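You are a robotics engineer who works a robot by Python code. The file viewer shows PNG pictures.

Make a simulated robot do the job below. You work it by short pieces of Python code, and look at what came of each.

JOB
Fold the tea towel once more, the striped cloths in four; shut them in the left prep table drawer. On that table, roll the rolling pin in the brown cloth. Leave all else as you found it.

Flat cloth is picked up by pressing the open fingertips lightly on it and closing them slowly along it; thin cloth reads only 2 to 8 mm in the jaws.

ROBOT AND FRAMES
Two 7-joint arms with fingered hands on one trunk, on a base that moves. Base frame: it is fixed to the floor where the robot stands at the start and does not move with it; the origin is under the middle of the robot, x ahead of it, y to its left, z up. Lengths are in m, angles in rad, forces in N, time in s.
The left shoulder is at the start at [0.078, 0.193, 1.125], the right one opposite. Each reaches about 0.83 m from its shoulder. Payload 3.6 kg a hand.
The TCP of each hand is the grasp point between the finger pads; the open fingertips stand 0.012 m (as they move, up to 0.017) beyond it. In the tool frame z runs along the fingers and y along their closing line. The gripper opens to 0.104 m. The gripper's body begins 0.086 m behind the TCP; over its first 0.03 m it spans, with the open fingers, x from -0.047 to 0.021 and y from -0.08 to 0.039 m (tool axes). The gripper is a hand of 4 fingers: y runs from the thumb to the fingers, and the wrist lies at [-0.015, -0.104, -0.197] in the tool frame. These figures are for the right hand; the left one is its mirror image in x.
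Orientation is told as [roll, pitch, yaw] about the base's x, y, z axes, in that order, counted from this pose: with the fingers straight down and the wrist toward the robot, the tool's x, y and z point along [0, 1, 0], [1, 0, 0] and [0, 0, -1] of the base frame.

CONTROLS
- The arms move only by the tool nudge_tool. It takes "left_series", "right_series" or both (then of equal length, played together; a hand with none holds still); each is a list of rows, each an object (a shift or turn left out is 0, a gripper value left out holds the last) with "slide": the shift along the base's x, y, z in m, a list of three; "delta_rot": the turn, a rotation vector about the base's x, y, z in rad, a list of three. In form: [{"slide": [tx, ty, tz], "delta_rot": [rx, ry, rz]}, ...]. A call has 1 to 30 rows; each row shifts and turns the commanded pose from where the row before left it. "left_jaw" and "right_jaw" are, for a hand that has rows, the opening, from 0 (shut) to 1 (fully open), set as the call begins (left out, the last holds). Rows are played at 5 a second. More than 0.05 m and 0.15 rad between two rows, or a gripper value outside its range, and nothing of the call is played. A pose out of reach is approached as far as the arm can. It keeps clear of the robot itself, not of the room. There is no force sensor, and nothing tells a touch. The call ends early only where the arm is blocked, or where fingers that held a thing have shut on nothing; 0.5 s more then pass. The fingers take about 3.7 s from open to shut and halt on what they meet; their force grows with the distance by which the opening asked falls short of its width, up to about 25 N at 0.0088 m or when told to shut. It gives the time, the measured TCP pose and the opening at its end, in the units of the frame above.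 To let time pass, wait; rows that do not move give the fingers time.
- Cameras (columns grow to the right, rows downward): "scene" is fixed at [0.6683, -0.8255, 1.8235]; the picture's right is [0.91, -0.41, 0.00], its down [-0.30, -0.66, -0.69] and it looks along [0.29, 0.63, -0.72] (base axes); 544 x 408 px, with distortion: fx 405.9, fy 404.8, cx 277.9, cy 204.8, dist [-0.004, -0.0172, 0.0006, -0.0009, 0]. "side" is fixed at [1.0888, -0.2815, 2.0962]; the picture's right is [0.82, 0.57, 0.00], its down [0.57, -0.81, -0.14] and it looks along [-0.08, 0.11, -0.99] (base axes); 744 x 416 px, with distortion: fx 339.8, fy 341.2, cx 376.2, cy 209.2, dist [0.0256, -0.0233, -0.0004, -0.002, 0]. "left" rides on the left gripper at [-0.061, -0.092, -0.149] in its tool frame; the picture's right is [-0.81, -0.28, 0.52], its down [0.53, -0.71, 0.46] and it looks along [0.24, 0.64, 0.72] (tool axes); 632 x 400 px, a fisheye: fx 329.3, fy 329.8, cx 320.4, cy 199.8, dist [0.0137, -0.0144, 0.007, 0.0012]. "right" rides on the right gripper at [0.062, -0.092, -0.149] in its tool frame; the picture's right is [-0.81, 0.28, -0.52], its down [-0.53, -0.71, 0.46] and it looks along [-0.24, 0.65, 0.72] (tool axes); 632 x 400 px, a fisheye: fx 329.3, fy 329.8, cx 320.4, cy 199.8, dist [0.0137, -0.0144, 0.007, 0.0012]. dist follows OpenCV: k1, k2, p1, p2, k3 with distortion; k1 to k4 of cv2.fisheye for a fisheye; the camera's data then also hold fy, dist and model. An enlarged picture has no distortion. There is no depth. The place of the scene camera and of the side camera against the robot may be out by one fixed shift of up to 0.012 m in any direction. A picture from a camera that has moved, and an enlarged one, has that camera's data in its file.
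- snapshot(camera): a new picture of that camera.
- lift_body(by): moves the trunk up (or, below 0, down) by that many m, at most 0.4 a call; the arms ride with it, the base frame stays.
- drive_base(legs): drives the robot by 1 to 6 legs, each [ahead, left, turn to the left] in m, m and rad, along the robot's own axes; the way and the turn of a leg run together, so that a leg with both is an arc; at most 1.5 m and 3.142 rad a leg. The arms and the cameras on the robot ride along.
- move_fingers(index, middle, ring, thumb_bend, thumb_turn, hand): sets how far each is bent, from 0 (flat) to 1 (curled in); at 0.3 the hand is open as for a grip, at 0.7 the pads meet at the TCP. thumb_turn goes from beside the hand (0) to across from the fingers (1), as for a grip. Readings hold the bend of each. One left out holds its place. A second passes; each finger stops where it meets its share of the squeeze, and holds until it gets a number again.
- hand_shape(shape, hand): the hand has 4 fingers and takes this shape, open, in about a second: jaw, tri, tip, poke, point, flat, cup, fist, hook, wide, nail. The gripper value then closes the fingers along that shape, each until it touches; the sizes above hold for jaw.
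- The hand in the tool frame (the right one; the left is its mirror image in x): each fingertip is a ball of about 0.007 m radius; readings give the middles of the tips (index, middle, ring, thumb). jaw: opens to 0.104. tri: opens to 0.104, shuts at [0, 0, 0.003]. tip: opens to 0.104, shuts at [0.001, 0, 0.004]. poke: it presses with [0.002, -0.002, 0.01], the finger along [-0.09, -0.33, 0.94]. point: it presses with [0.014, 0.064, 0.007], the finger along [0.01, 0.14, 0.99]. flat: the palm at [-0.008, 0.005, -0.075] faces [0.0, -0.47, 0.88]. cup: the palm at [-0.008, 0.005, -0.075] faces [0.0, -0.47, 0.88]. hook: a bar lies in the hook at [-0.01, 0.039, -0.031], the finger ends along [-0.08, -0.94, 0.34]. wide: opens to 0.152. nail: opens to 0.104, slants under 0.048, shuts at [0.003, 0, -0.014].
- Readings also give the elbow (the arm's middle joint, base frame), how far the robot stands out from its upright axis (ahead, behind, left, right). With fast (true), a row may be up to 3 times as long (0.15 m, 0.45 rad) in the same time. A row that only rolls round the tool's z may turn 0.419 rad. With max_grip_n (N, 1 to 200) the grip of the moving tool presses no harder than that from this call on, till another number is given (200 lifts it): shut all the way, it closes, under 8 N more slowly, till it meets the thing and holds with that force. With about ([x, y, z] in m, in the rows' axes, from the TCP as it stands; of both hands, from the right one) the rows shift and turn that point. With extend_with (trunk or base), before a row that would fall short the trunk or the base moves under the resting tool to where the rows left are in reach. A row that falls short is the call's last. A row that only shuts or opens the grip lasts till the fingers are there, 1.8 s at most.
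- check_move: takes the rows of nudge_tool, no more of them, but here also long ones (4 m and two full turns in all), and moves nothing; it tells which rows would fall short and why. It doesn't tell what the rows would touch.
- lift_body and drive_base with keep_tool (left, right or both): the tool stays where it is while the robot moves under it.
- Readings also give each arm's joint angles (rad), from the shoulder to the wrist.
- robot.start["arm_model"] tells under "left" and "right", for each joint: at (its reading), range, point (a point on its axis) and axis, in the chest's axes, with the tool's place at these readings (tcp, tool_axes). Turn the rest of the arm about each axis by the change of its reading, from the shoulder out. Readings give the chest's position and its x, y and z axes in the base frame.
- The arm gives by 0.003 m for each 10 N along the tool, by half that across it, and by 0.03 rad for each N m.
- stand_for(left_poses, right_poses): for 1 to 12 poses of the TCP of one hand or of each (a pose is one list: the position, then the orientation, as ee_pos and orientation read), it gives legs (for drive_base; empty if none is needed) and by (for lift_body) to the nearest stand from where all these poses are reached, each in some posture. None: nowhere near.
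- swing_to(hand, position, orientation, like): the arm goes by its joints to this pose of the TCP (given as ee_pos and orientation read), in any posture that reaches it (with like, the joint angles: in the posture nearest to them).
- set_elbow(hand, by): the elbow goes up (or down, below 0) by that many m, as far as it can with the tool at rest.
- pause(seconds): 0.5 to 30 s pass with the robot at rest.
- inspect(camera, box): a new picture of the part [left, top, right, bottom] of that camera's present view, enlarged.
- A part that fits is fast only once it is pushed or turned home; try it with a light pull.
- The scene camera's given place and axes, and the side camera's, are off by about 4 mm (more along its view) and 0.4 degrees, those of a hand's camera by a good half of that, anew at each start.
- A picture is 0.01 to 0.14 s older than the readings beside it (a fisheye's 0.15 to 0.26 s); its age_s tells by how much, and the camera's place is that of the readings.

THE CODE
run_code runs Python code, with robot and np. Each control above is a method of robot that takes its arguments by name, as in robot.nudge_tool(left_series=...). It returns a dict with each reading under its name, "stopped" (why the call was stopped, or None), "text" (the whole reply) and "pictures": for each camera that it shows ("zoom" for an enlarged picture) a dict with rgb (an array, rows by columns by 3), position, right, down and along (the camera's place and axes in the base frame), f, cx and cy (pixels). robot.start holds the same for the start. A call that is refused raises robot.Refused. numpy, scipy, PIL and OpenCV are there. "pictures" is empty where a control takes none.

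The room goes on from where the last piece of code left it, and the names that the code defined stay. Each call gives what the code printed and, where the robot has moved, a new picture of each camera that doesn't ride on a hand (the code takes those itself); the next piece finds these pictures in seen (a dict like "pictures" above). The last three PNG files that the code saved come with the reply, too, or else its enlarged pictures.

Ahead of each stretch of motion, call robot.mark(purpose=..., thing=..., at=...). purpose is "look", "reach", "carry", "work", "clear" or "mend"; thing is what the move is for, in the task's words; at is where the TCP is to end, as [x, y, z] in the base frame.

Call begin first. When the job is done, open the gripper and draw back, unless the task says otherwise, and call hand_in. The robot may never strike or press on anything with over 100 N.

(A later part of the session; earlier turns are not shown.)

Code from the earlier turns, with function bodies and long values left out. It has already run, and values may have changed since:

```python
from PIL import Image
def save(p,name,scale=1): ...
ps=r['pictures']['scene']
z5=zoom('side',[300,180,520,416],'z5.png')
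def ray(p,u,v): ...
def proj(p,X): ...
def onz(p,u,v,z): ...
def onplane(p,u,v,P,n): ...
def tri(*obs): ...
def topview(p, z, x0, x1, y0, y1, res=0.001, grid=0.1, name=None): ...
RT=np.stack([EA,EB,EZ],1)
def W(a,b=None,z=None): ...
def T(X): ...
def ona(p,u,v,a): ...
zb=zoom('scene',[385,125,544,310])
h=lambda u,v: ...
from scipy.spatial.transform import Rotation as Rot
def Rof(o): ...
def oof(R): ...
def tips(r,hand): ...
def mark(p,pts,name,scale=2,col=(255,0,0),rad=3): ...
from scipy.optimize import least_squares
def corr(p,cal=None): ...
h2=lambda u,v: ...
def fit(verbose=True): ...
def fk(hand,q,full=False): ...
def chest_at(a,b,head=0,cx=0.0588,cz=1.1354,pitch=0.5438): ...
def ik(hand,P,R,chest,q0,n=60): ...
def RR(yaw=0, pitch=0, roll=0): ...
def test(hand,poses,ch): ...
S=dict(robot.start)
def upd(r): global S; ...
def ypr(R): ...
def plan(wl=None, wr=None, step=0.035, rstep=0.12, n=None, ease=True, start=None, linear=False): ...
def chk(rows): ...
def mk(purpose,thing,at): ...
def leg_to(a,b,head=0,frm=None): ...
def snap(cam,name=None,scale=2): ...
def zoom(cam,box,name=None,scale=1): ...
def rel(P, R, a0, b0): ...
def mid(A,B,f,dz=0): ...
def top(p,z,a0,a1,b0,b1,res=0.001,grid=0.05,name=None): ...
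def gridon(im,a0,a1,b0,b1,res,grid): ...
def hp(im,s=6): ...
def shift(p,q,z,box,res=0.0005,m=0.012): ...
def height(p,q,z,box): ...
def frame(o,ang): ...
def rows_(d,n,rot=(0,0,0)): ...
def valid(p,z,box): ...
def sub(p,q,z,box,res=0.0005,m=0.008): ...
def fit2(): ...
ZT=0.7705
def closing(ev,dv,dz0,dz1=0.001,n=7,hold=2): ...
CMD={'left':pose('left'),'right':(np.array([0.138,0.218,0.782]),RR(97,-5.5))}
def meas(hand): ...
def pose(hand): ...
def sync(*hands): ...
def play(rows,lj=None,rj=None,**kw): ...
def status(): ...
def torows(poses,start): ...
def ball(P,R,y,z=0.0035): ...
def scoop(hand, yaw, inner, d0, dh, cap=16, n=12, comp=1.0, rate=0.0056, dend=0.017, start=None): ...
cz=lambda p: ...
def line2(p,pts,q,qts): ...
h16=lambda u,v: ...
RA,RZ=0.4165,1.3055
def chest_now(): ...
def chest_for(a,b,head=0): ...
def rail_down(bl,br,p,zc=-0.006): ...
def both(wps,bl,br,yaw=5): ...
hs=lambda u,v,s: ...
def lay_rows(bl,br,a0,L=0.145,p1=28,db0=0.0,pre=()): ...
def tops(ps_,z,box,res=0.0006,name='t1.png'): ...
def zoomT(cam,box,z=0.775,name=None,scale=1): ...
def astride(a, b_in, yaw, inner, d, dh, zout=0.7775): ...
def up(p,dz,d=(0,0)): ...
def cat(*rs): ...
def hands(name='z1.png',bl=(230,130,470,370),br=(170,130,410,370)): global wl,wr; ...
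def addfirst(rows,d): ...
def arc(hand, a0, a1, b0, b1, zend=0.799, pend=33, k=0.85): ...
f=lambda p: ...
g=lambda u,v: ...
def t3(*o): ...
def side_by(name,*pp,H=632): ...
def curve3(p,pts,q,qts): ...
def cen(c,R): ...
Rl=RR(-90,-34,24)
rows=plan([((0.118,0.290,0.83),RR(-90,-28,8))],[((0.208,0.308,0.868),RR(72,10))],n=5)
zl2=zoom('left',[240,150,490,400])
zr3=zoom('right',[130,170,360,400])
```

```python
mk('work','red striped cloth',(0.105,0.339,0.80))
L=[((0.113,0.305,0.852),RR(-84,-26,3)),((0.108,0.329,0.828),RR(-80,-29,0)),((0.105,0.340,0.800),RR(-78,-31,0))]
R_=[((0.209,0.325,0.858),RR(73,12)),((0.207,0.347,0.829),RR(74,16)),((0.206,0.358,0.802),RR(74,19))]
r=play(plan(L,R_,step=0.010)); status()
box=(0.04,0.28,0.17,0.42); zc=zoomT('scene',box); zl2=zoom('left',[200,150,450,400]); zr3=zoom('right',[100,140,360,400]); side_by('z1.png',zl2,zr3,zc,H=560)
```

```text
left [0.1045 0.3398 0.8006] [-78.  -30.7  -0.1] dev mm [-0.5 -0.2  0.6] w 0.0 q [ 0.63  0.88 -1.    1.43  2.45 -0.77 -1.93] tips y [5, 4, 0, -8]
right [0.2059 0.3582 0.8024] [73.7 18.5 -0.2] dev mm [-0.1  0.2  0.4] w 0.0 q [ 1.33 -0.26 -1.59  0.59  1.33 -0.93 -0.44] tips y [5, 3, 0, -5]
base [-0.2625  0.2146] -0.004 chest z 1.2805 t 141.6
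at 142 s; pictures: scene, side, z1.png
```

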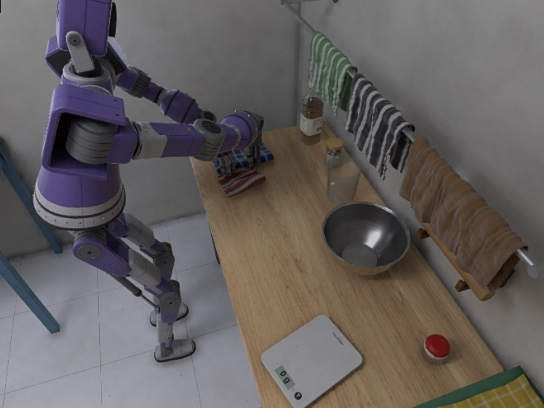

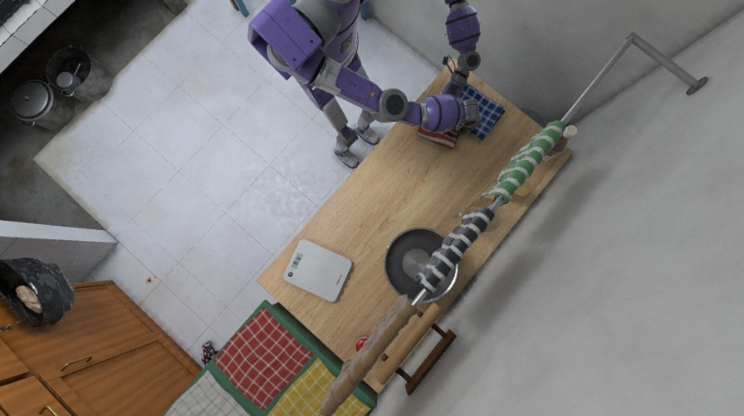

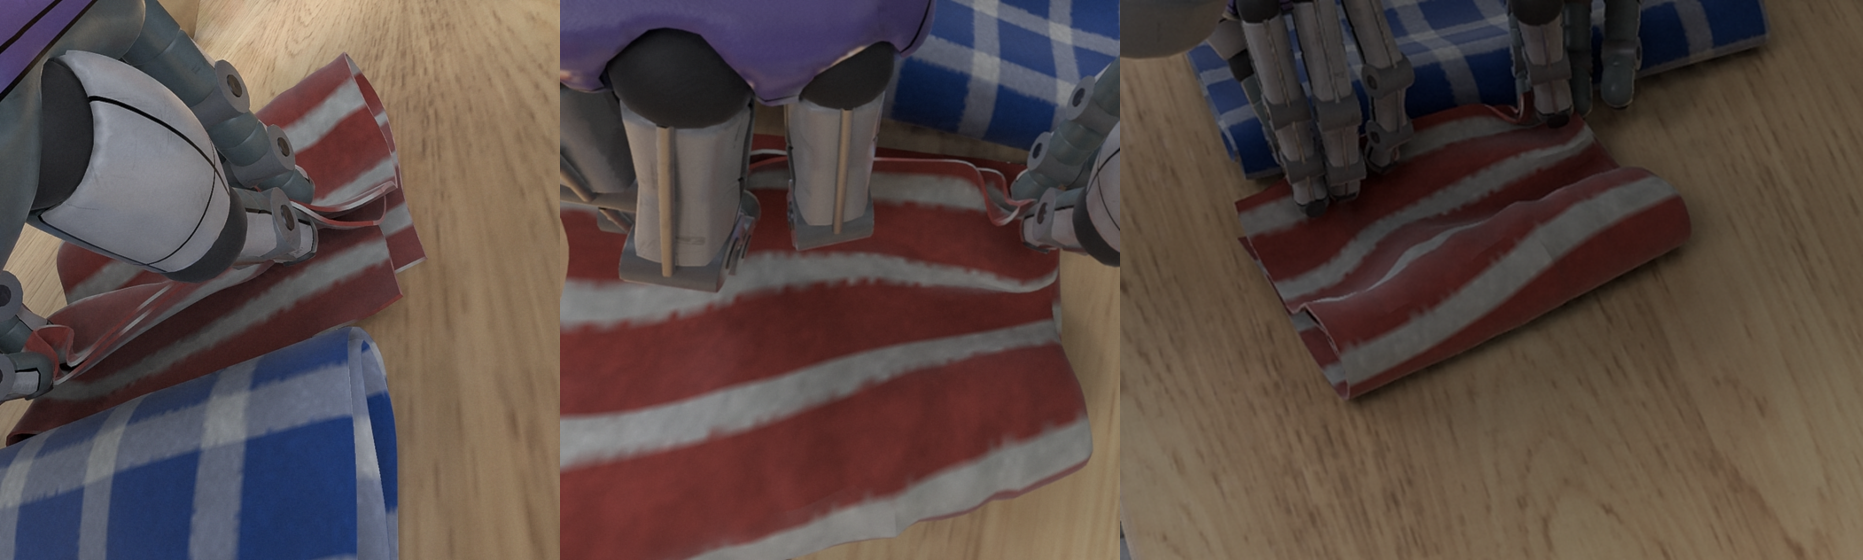

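```python
mk('clear','red striped cloth',(0.11,0.36,0.88))
rl=rows_((0,0.002,0.003),1)+rows_((0,0.006,0.009),2)+rows_((0,0.012,0.03),2)+rows_((0,0.004,0.04),2)
r=play({'left':rl,'right':rl},lj=0.25,rj=0.25); status()
zc=zoomT('scene',box); hr=snap('right'); zl2=zoomT('left',(0.06,0.26,0.22,0.39)); zs=zoomT('side',box)
side_by('z1.png',zl2,zc,H=560); tops([zc,zl2,zs],0.78,box)
```

```text
left [0.1038 0.3636 0.8826] [-77.8 -31.   -0.4] dev mm [-1.2 -0.4  0.6] w 0.0273 q [ 0.67  1.09 -0.97  1.69  2.48 -0.74 -1.78] tips y [20, 20, 19, -20]
right [0.2061 0.3823 0.8844] [73.7 18.8  0. ] dev mm [0.1 0.3 0.4] w 0.0273 q [ 1.47 -0.22 -1.54  0.8   1.31 -1.09 -0.27] tips y [21, 21, 19, -21]
base [-0.2625  0.2146] -0.004 chest z 1.2798 t 143.6
at 144 s; pictures: scene, side, z1.png, t1.png
```

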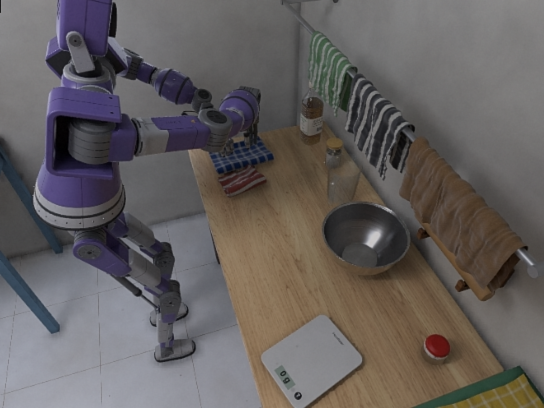

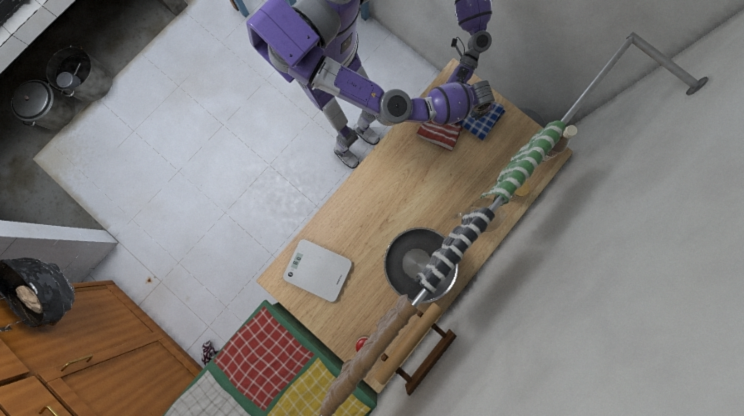

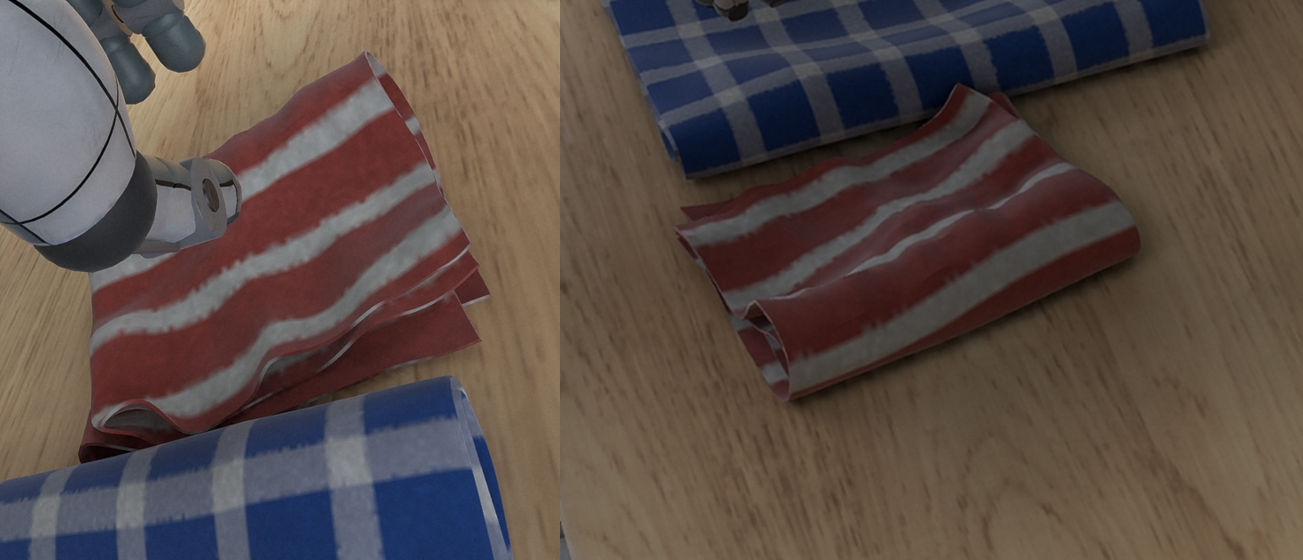

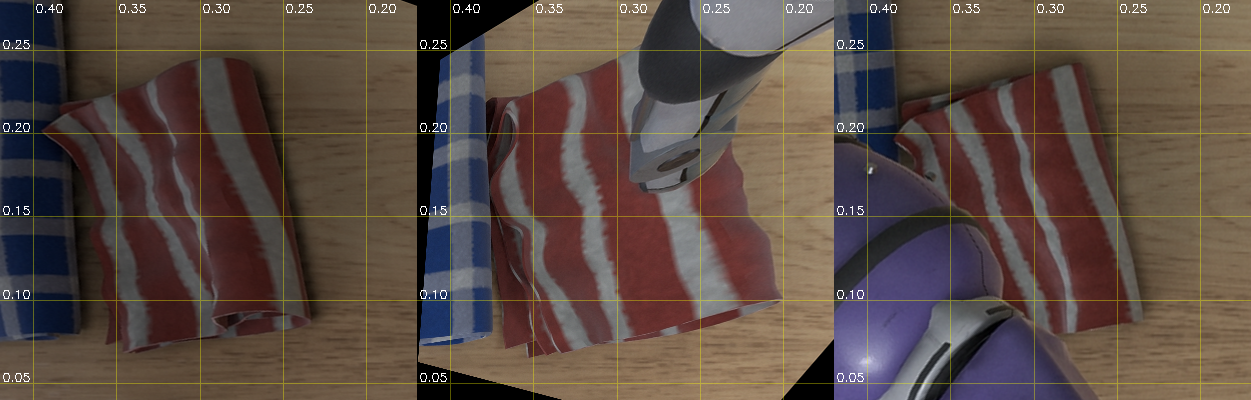

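```python
RA=0.419
def rail_pre(bl,br,pl,pr_,A0,B0,viaL,viaR):
    Lp=rel((RA,bl,1.365),RR(-5,min(pl,6)),A0,B0); Rp=rel((RA,br,1.365),RR(5,min(pr_,6)),A0,B0)
    return plan(viaL+[((Lp[0][0]-0.075,Lp[0][1]+0.01,1.32),RR(-14,-4)),Lp],viaR+[((Rp[0][0]-0.085,Rp[0][1],1.315),RR(14,0)),Rp])
A0,B0=-0.195,0.18
ch=chest_for(A0,B0); Q0={'left':np.array([2.1,.3,-1,1,1.1,-1.7,.45]),'right':np.array([2.1,.1,-1.1,.8,1.1,-1.7,.55])}
test('left',[((RA,0.265,z),RR(-5,p)) for p,z in ((11,1.303),(11,1.345))],ch); test('right',[((RA,0.086,z),RR(5,p)) for p,z in ((6,1.303),(6,1.345))],ch)
mk('reach','green striped cloth',(RA,0.265,RZ))
rows=rail_pre(0.265,0.086,11,6,A0,B0,[((0.15,0.385,1.08),RR(-48,-20))],[((0.225,0.225,1.10),RR(42,8))])
t=robot.check_move(left_series=rows['left'],right_series=rows['right'])['text']; print(len(rows['left']),t[:300])
if t.startswith('every row'):
    r=play(rows,lj=0.58,rj=0.58); status()
    if not r['stopped']: r=upd(robot.drive_base(legs=[leg_to(A0,B0)])); sync(); status()
hl=snap('left'); hr=snap('right')
pts=W(np.array([[RA,b,RZ] for b in (0.03,0.055,0.296,0.32)]))
side_by('l.png',mark(hl,pts,None,1,(0,255,255)),mark(hr,pts,None,1,(0,255,255)),H=500)
```

```text
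left [0.42 0.26 1.3 ] err 0.000 marg 0.38 [ 2.2   0.21 -1.34  0.76  1.38 -1.62  0.45] [0.13 0.41 1.39]
   left [0.42 0.26 1.34] err 0.000 marg 0.35 [ 2.3   0.07 -1.34  0.45  1.4  -1.66  0.29] [0.12 0.36 1.42]
   right [0.42 0.09 1.3 ] err 0.000 marg 0.44 [ 2.19  0.31 -1.35  0.96  1.36 -1.57  0.55] [ 0.12 -0.08  1.38]
   right [0.42 0.09 1.34] err 0.000 marg 0.41 [ 2.28  0.22 -1.38  0.77  1.42 -1.59  0.46] [ 0.12 -0.06  1.41]
22 every row is in reach
left fingertips at the last pose, as now bent (base frame): [[1.221, 0.232, 1.359], [1.224, 0.248, 1.359], [1.228, 0.265, 1.362], [1.182, 0.245, 1.364]]
right fingertips at the last pose, as now bent (base frame): [[1.206, 0.069, 1.359], [1.205, 0.052, 1.359], [1.205, 0.035, 1.
left [0.3508 0.2969 1.3647] [-5.4  6.  -0.2] dev mm [-1.1 -0.2 -0.3] w 0.0592 q [ 2.25  0.14 -1.14  0.64  1.2  -1.68  0.37] tips y [36, 37, 38, -38]
right [0.3508 0.1191 1.3657] [5.  6.1 0.1] dev mm [-0.4  0.9  0.7] w 0.0589 q [ 2.28  0.14 -1.22  0.62  1.28 -1.66  0.37] tips y [36, 36, 38, -38]
base [-0.2625  0.2146] -0.004 chest z 1.2807 t 148.5
left [0.4174 0.2646 1.3656] [-5.2  5.8 -0.2] dev mm [0. 0. 0.] w 0.0592 q [ 2.25  0.14 -1.14  0.65  1.2  -1.68  0.38] tips y [36, 37, 38, -38]
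right [0.4186 0.0859 1.3663] [ 4.7  5.6 -0.1] dev mm [0. 0. 0.] w 0.0589 q [ 2.27  0.15 -1.22  0.64  1.27 -1.66  0.38] tips y [36, 36, 38, -38]
base [-0.1966  0.1783] -0.003 chest z 1.2808 t 150.2
at 150 s; pictures: scene, side, l.png
```

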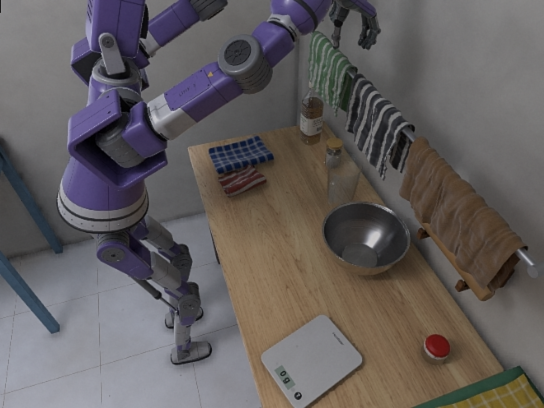

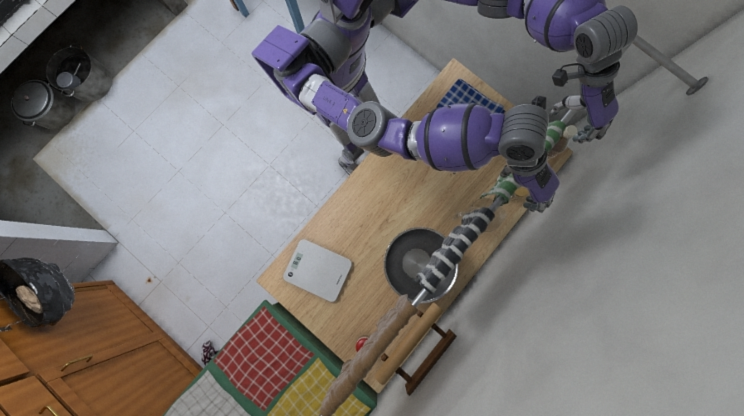

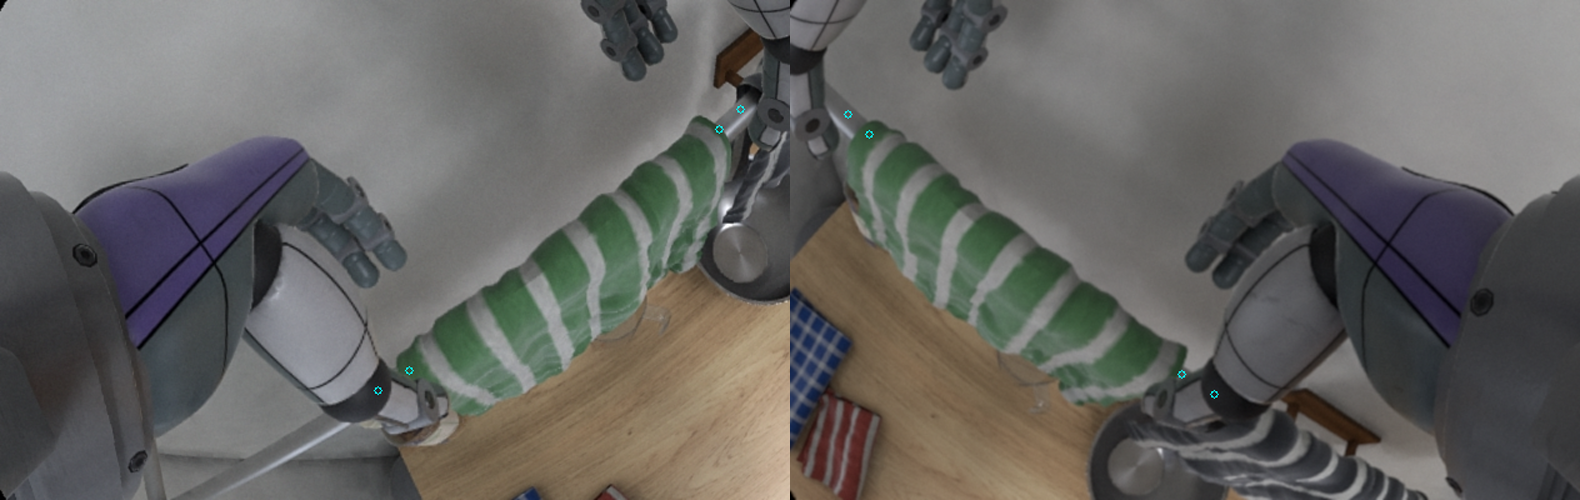

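```python
RA=0.4178
def rail_pinch(bl,br,pl,pr_,thing,at):
    w={h_:[((RA-0.002,b,RZ+0.035),RR(y,p*0.8)),((RA,b,RZ-0.0025),RR(y,p))] for h_,b,y,p in (('left',bl,-5,pl),('right',br,5,pr_))}
    r=play(plan(w['left'],w['right'],step=0.016)); status()
    if r['stopped']: return r
    r=play({'left':rows_((0,0,0),2),'right':rows_((0,0,0),2)},lj=0,rj=0,max_grip_n=8); status()
    if r['stopped']: return r
    mk('carry',thing,at)
    rl=rows_((0.002,0,0.006),2)+rows_((0,0,0.02),12)+rows_((0,0,0.014),3)
    r=play({'left':rl,'right':rl}); status(); return r
r=rail_pinch(0.266,0.087,11,6,'green striped cloth',(0.21,0.13,0.80))
a=zoom('left',[470,40,632,202]); c=zoom('right',[20,40,180,200]); side_by('z1.png',a,c,H=500)
```

```text
left [0.4189 0.2651 1.3023] [-5.  11.1  0. ] dev mm [ 1.1 -0.9 -0.7] w 0.0592 q [ 2.12  0.19 -1.14  0.76  1.19 -1.7   0.43] tips y [36, 37, 38, -38]
right [0.4196 0.0862 1.3022] [5.  6.3 0.1] dev mm [ 1.8 -0.8 -0.8] w 0.0589 q [ 2.12  0.28 -1.21  0.95  1.24 -1.62  0.54] tips y [36, 36, 38, -38]
base [-0.1964  0.1783] -0.003 chest z 1.2808 t 152.0
left [0.4223 0.2654 1.3021] [-5.2 11.   0. ] dev mm [ 4.5 -0.6 -0.9] w 0.0077 q [ 2.13  0.18 -1.14  0.75  1.19 -1.69  0.42] tips y [13, 12, 11, -17]
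right [0.4226 0.0863 1.3034] [5.2 6.1 0.1] dev mm [ 4.8 -0.7  0.4] w 0.0074 q [ 2.13  0.28 -1.21  0.94  1.24 -1.62  0.53] tips y [14, 11, 8, -19]
base [-0.1964  0.1783] -0.003 chest z 1.2807 t 154.7
left [0.4211 0.2649 1.3433] [-5. 11. -0.] dev mm [ 1.3 -1.1  0.3] w 0.0034 q [ 2.25  0.04 -1.13  0.42  1.18 -1.69  0.26] tips y [7, 5, 3, -8]
right [0.4211 0.086  1.3429] [5.  6.2 0.1] dev mm [ 1.3 -1.  -0.1] w 0.0028 q [ 2.21  0.2  -1.19  0.75  1.25 -1.66  0.43] tips y [5, 6, 4, -9]
base [-0.1964  0.1783] -0.003 chest z 1.2808 t 158.5
at 159 s; pictures: scene, side, z1.png
```

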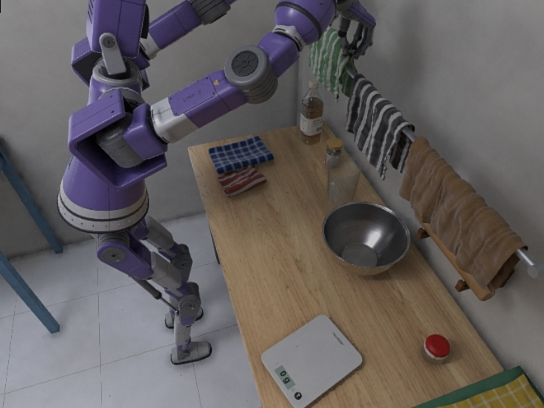

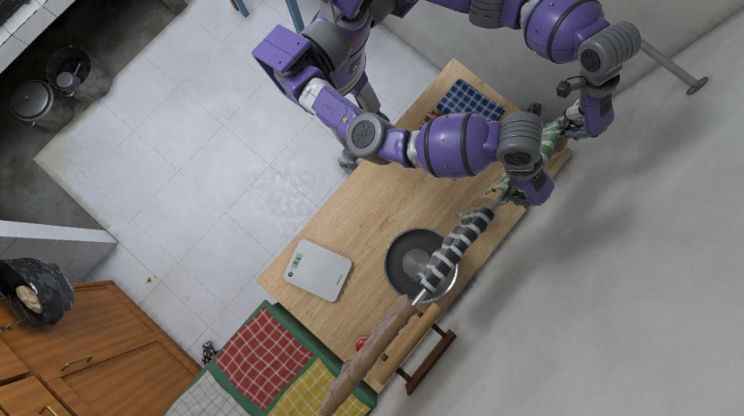

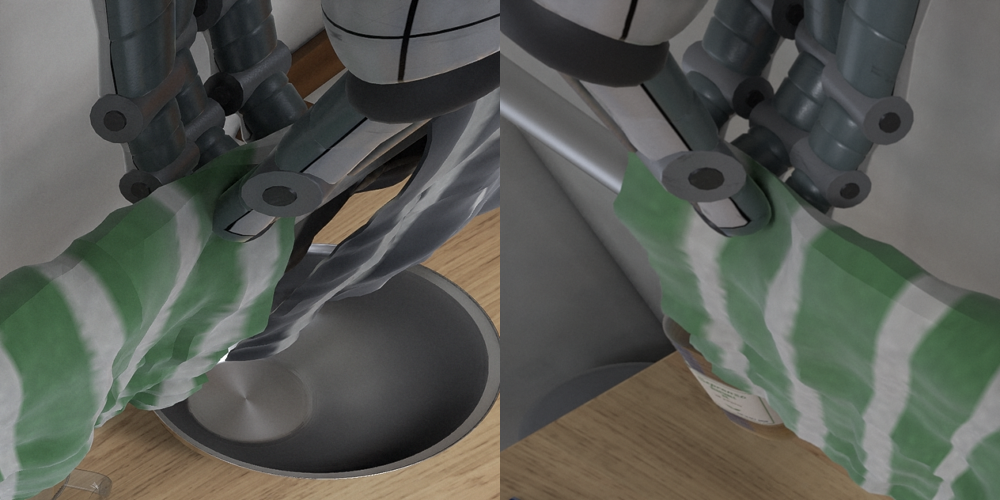

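```python
obs=[(corr(zb),h2(*u)) for u in [(50,465),(438,515),(270,631),(215,339),(100,585),(380,385),(90,378),(395,595)]]+[(corr(z5),u) for u in [(325,150),(392,83),(392,217),(345,103),(345,197)]]
s_=least_squares(lambda x:[np.linalg.norm(T(onz(p,*u,x[2]))[:2]-x[:2])-x[3] for p,u in obs],[0.43,-0.15,0.88,0.13]); BOWL=s_.x; print('bowl',BOWL,s_.fun)
def rail_off(bl,br,a,b):
    rows=plan(*both([(0.395,1.385,0),(0.35,1.425,-8),(0.29,1.43,-10),(0.26,1.39,-8)],bl,br),step=0.02)
    r=play(rows,lj=0,rj=0,max_grip_n=20)
    if not r['stopped']: r=upd(robot.drive_base(legs=[leg_to(a,b)])); sync()
    status(); return r
r=rail_off(0.267,0.086,-0.275,0.045)
hl=snap('left'); hr=snap('right'); side_by('l.png',hl,hr,H=400)
u=proj(corr(ps),W(meas('right')[0]+[0,0.05,-0.07]))[0]; c=zoom('scene',[u[0]-70,max(0,u[1]-55),u[0]+70,u[1]+55],'z1.png',1.3)
```

```text
bowl [ 0.4204 -0.1542  0.8921  0.1321] [-0.0018 -0.0017 -0.003  -0.0023  0.0083  0.0066 -0.0004 -0.001   0.001
 -0.0015 -0.0019 -0.0021 -0.0002]
left [0.1826 0.1353 1.3903] [-4.8 -8.1 -0.1] dev mm [0. 0. 0.] w 0.0 q [ 2.34  0.62 -1.2   1.78  1.41 -1.76  1.03] tips y [5, 5, -1, -5]
right [ 0.1833 -0.0458  1.39  ] [ 5.1 -8.   0.2] dev mm [0. 0. 0.] w 0.0 q [ 2.31  0.61 -1.16  1.77  1.39 -1.78  1.03] tips y [5, 5, -3, -7]
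base [-0.2737  0.0434] 0.003 chest z 1.2817 t 164.6
at 165 s; pictures: scene, side, l.png, z1.png
```

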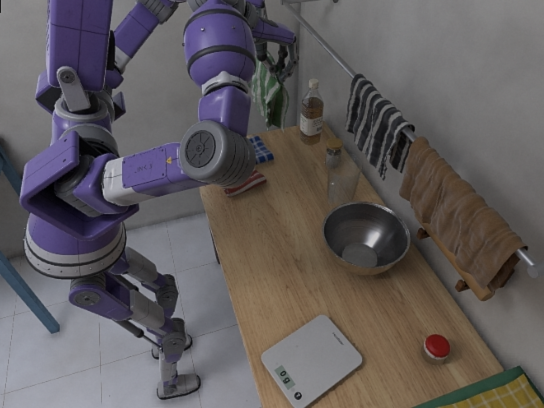

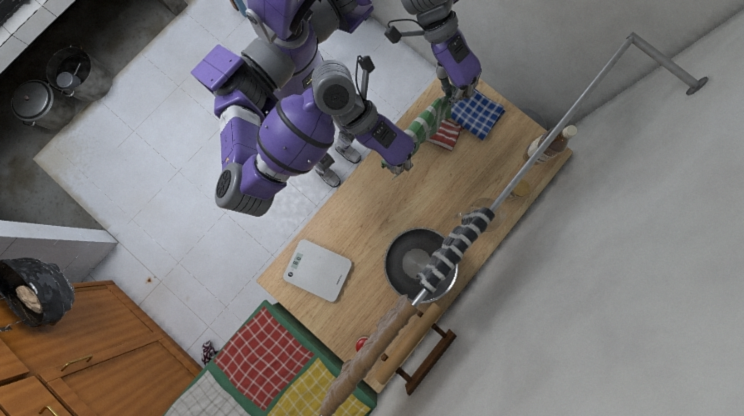

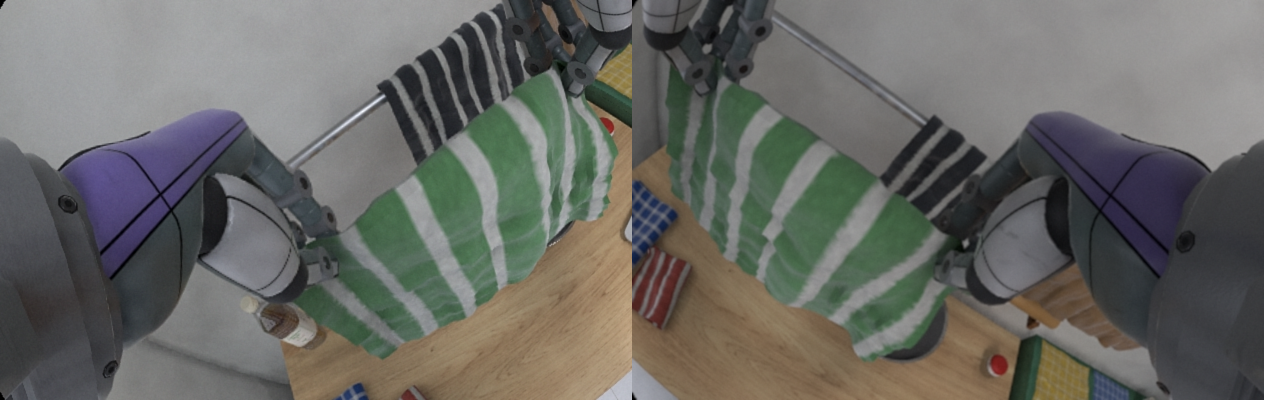

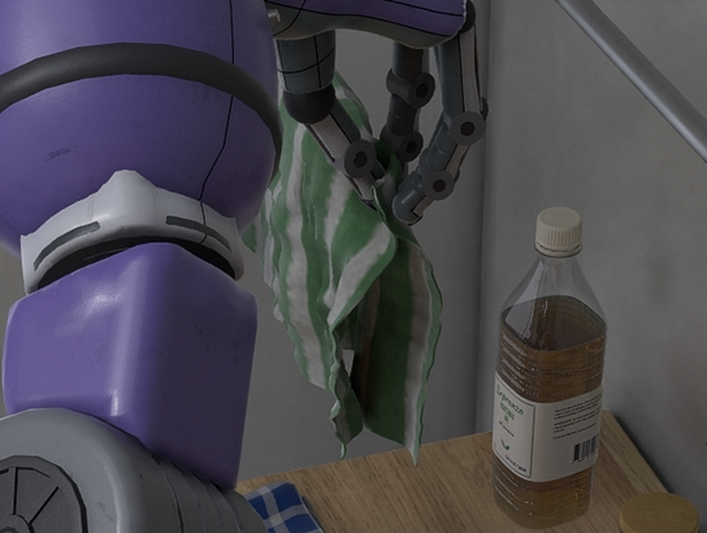

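```python
bl,br=0.144,-0.037
rows=lay_rows(bl,br,0.033,p1=25,pre=[(0.15,1.28,-3,-0.006)],db0=0)
mk('carry','green striped cloth',(0.193,bl,ZT+0.028))
r=play(rows); status()
hl=snap('left'); hr=snap('right'); side_by('l.png',hl,hr,H=400)
box=(0.0,0.26,-0.12,0.22); tops([zoomT('side',box),zoomT('scene',box)],0.775,box)
```

```text
left [0.068  0.1434 1.082 ] [-5.   6.8 -0.1] dev mm [-125.    -0.6  283.5] w 0.0 q [ 1.83  0.86 -1.5   2.51  1.09 -1.6   1.54] tips y [5, 5, -1, -5]
right [ 0.0584 -0.0364  1.0603] [ 4.8  7.7 -0.1] dev mm [-134.6    0.6  261.8] w 0.0 q [ 1.75  0.78 -1.51  2.51  1.02 -1.66  1.61] tips y [5, 5, -3, -7]
base [-0.2738  0.0432] 0.003 chest z 1.2817 t 167.8
at 169 s; pictures: scene, side, l.png, t1.png
```

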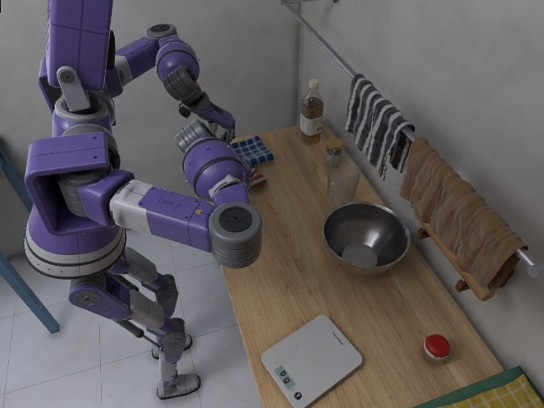

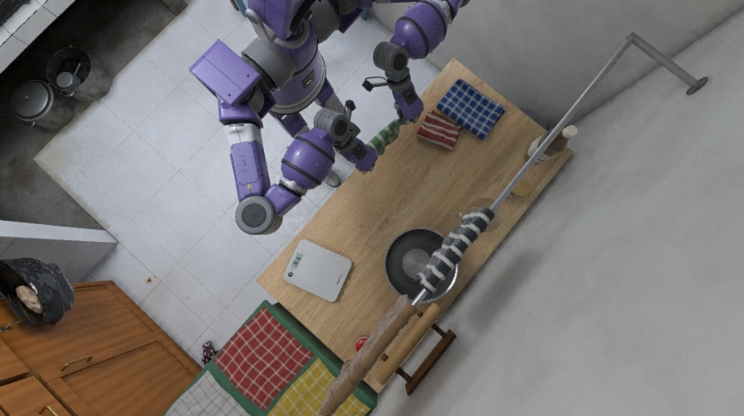

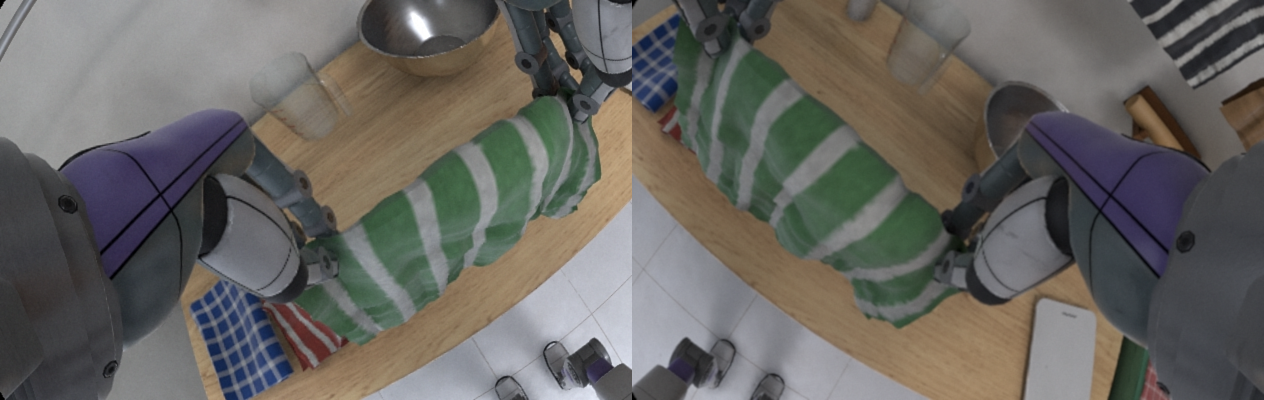

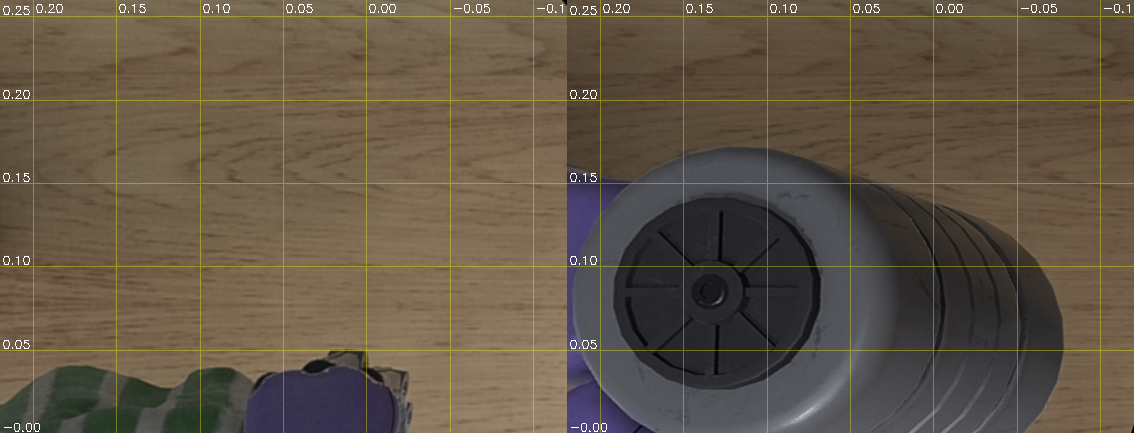

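```python
print(r['text'][:400])
def play(rows,lj=None,rj=None,**kw):
    N=len(next(iter(rows.values()))); nc=int(np.ceil(N/30)); cuts=np.linspace(0,N,nc+1).astype(int)
    for i in range(nc):
        a={k+'_series':v[cuts[i]:cuts[i+1]] for k,v in rows.items()}
        if i==0:
            if lj is not None: a['left_jaw']=float(lj)
            if rj is not None: a['right_jaw']=float(rj)
        r=upd(robot.nudge_tool(**a,**kw))
        for k in rows:
            P,R=CMD[k]
            for w in a[k+'_series']: P=P+np.array(w['slide'])@RT; R=Rot.from_rotvec(w['delta_rot']).as_matrix()@R
            CMD[k]=(P,R)
        head=r['text'].split('clock')[0].strip()
        if r.get('stopped') or 'short' in head or any(np.linalg.norm(meas(k)[0]-CMD[k][0])>0.012 for k in rows):
            print('!!',head[:500]); sync(*rows); r['stopped']=r.get('stopped') or 'short'; break
    return r
def ok(rows):
    N=len(next(iter(rows.values()))); k=int(np.ceil(N/30))
    if k>1:
        import functools
        rows={h_:[dict(slide=list(map(float,np.sum([r['slide'] for r in v[i:i+k]],0))),delta_rot=list(map(float,functools.reduce(lambda A,r:Rot.from_rotvec(r['delta_rot'])*A,v[i:i+k],Rot.identity()).as_rotvec()))) for i in range(0,N,k)] for h_,v in rows.items()}
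    t=robot.check_move(**{k_+'_series':v for k_,v in rows.items()})['text']
    if not t.startswith('every row'): print('NOT OK',N,t[:700]); return False
    return True
sync()
def lay_rows(bl,br,a0,L=0.145,p1=28,pre=()):
    zt=ZT+L
    d=both(list(pre)+[(a0+0.035,1.02,16),(a0-0.006,zt+0.045,18)],bl,br)
    r1=plan(*d,step=0.035,ease=False)
    w=both([(a0-0.002,zt+0.02,18),(a0+0.022,zt-0.005,18),(a0+0.06,zt-0.04,20),(a0+0.105,zt-0.08,22),(a0+0.14,ZT+0.04,p1-1),(a0+0.16,ZT+0.028,p1)],bl,br)
    r2=plan(*w,step=0.017,start={'left':(np.array(d[0][-1][0]),d[0][-1][1]),'right':(np.array(d[1][-1][0]),d[1][-1][1])})
    return {k:r1[k]+r2[k] for k in r1}
rows=lay_rows(bl,br,0.033,p1=25)
if ok(rows): r=play(rows); status()
hl=snap('left'); hr=snap('right'); side_by('l.png',hl,hr,H=400)
box=(0.0,0.26,-0.12,0.22); tops([zoomT('side',box),hl,hr],0.775,box)
```

```text
clock: 167.8
left_ee_pos: [0.9063, 0.1165, 1.082]
left_orientation: [-0.002, 0.119, -0.187]
left_width: 0.0
left_shape: jaw
left_bend: [0.69, 0.71, 0.72, 0.69, 1.0]
left_fingertips: [[-0.0099, 0.0048, 0.004], [0.011, 0.0047, 0.0043], [0.0269, -0.0013, -0.0013], [-0.0006, -0.0047, 0.0015]]
left_joint angles: [1.829, 0.86, -1.497, 2.508, 1.093, -1.6, 1.538]
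left_elbow: [0.851, 0.435, 1.276]
left han
left [0.1932 0.1439 0.7985] [-5.  24.8 -0.1] dev mm [ 0.2 -0.1 -0. ] w 0.0 q [ 1.4   0.49 -1.74  1.37  1.04 -1.01  0.99] tips y [5, 4, -1, -5]
right [ 0.1919 -0.0369  0.7991] [ 5.5 24.7  0.3] dev mm [-1.1  0.1  0.6] w 0.0 q [ 1.38  0.46 -1.7   1.36  1.02 -1.04  1.  ] tips y [4, 5, -3, -7]
base [-0.2738  0.0432] 0.003 chest z 1.2821 t 173.7
at 174 s; pictures: scene, side, l.png, t1.png
```

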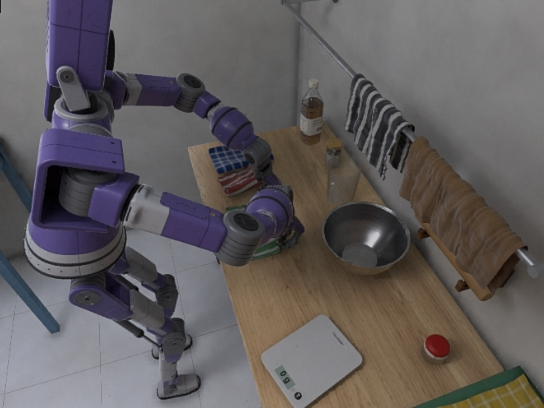

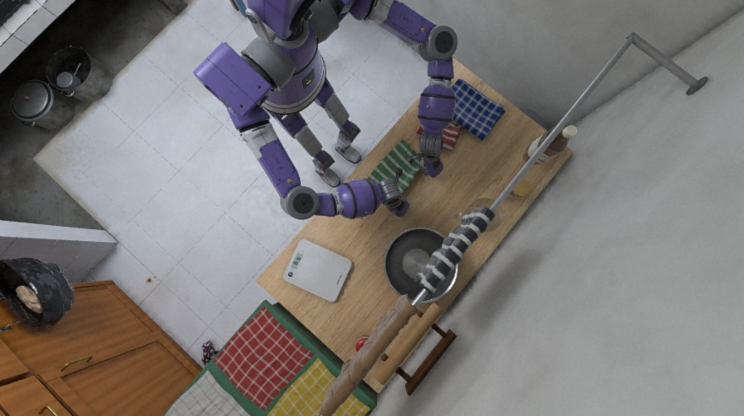

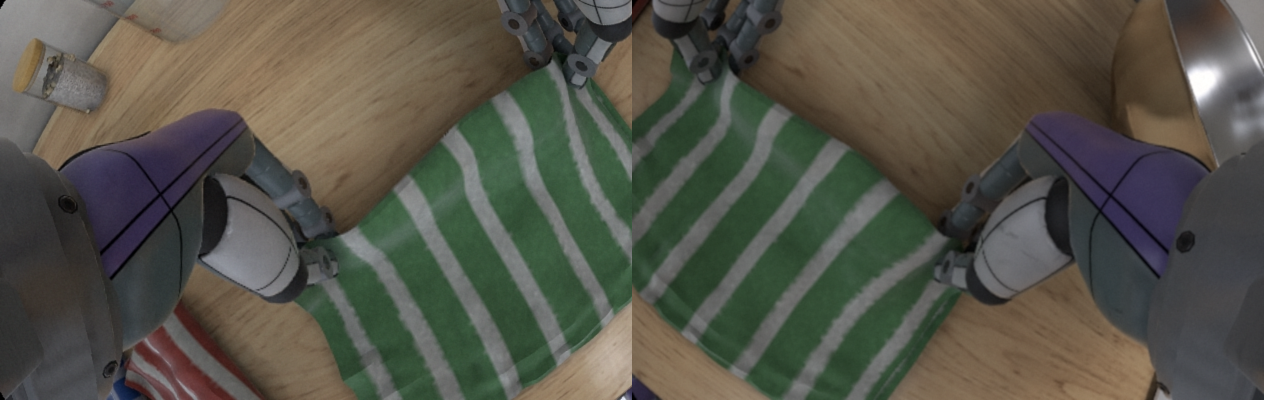

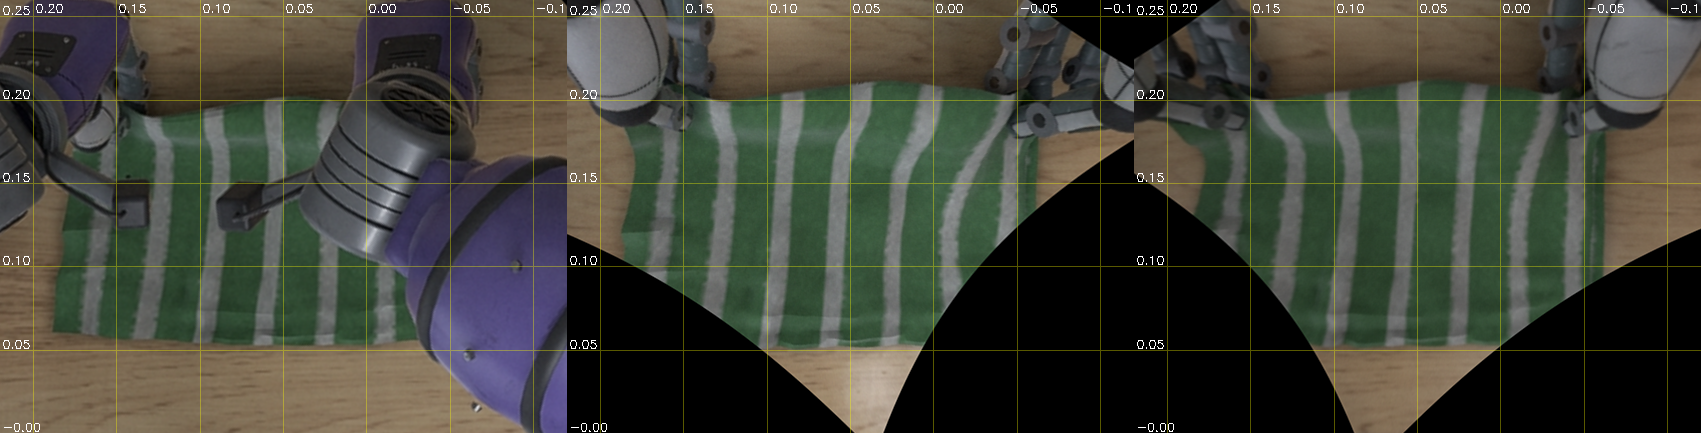

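```python
mk('clear','green striped cloth',(0.215,bl,0.84))
rl=rows_((0.002,0,0.002),2)+rows_((0.018,0,0.009),3)+rows_((0.0,0,0.03),2)
r=play({'left':rl,'right':rl},lj=0.3,rj=0.3); status()
hl=snap('left'); hr=snap('right')
box=(0.02,0.24,-0.10,0.22); v=[zoomT('side',box),zoomT('scene',box),hl,hr]
ims=[top(p,0.775,*box,0.0005,0.02) for p in v]; Image.fromarray(np.vstack([np.hstack(ims[:2]),np.hstack(ims[2:])])).save('t1.png')
```

```text
left [0.213  0.1441 0.8392] [-5.  24.6 -0.1] dev mm [ 0.   0.1 -0.3] w 0.0313 q [ 1.47  0.5  -1.7   1.38  1.11 -1.08  0.94] tips y [23, 23, 23, -24]
right [ 0.212  -0.0373  0.8396] [ 5.5 24.7  0.3] dev mm [-1.  -0.3  0.1] w 0.0325 q [ 1.46  0.47 -1.68  1.37  1.09 -1.1   0.96] tips y [22, 24, 22, -24]
base [-0.2738  0.0432] 0.003 chest z 1.2819 t 175.8
at 176 s; pictures: scene, side, t1.png
```

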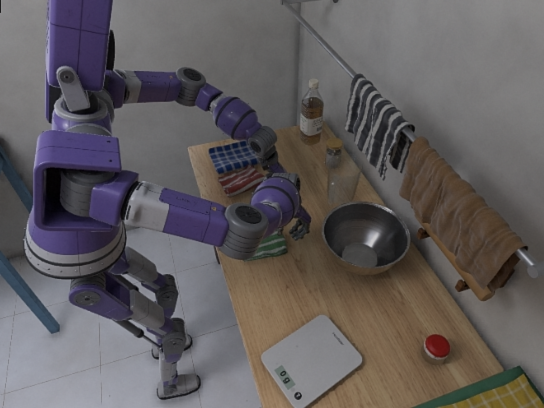

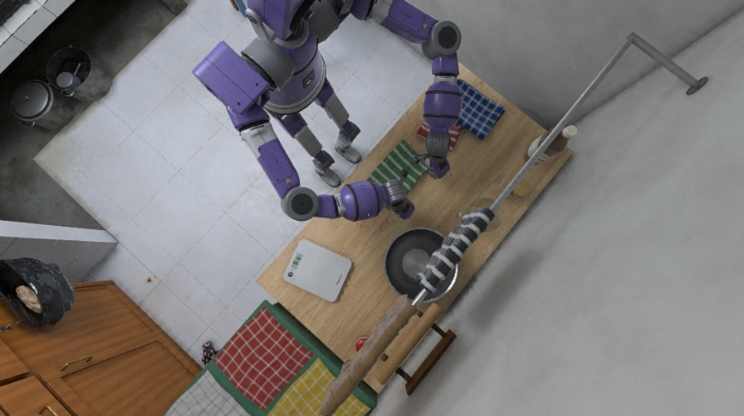

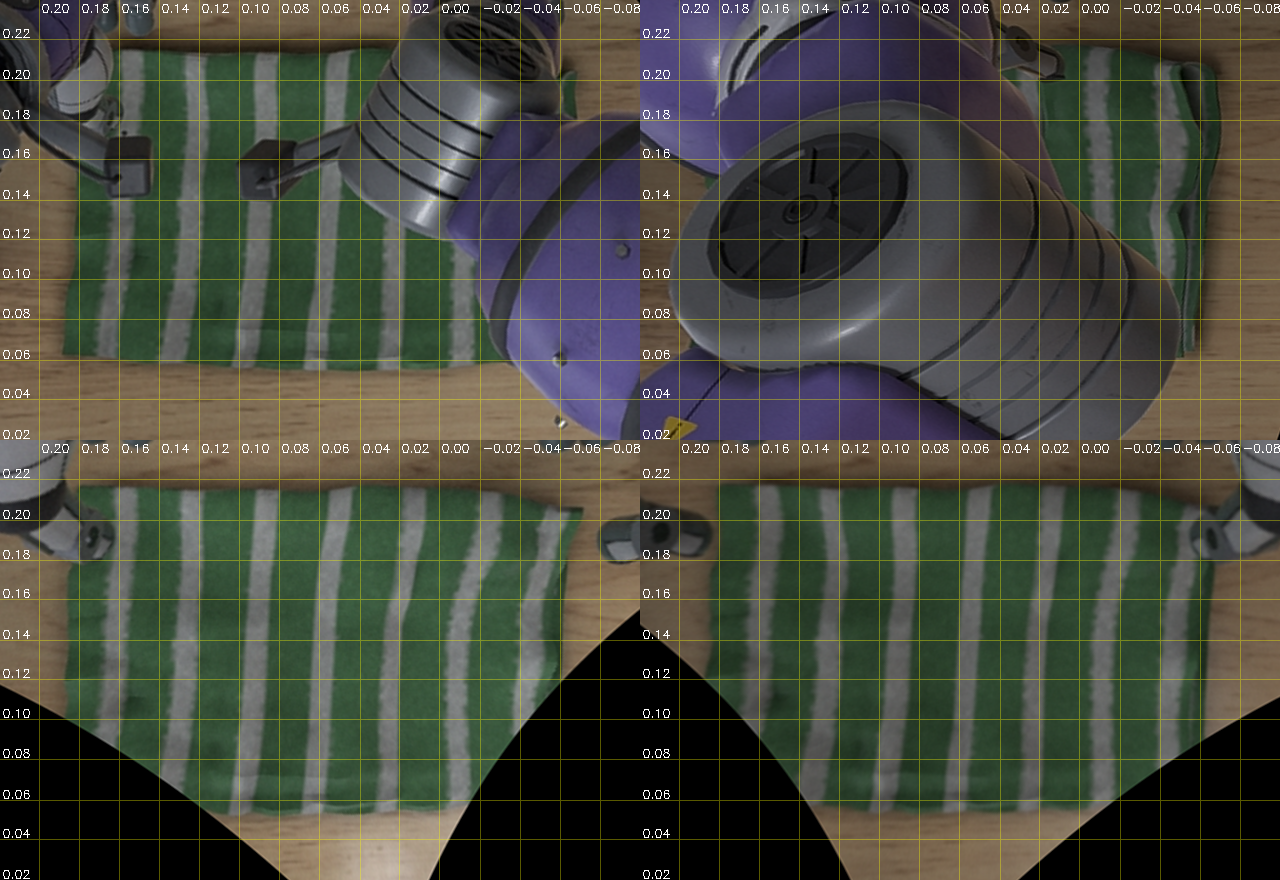

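```python
def edge_press(aL,bL,aR,bR,thing,viaL,viaR,yaw=0):
    gL=(np.array([aL,bL-0.0335,0.7815]),RR(-90+yaw,0.5)); gR=(np.array([aR,bR-0.0335,0.7822]),RR(90+yaw,-0.8))
    mk('reach',thing,gL[0])
    r1=plan([viaL,up(gL,0.045)],[viaR,up(gR,0.045)])
    r2=plan([gL],[gR],n=5,start={'left':up(gL,0.045),'right':up(gR,0.045)})
    rows=cat(r1,r2)
    if not ok(rows): return None
    r=play(rows,lj=0.5,rj=0.5,max_grip_n=200); status(); return r
r=edge_press(0.178,-0.021,0.083,-0.012,'green striped cloth',((0.205,0.09,0.865),RR(-45,12)),((0.13,-0.05,0.865),RR(55,8)))
hands()
```

```text
left [ 0.1781 -0.0545  0.7824] [-90.    0.5  -0.1] dev mm [0.1 0.  0.9] w 0.0515 q [ 1.26  0.11 -1.62  0.95  1.71 -0.71 -0.98] tips y [33, 33, 33, -33]
right [ 0.0816 -0.0455  0.7831] [90.2 -0.8  0.2] dev mm [-1.4  0.   0.9] w 0.0512 q [ 1.33  0.77 -1.87  1.64  1.76 -0.48 -1.02] tips y [33, 34, 34, -34]
base [-0.2738  0.0432] 0.003 chest z 1.2818 t 180.8
at 181 s; pictures: scene, side, z1.png
```

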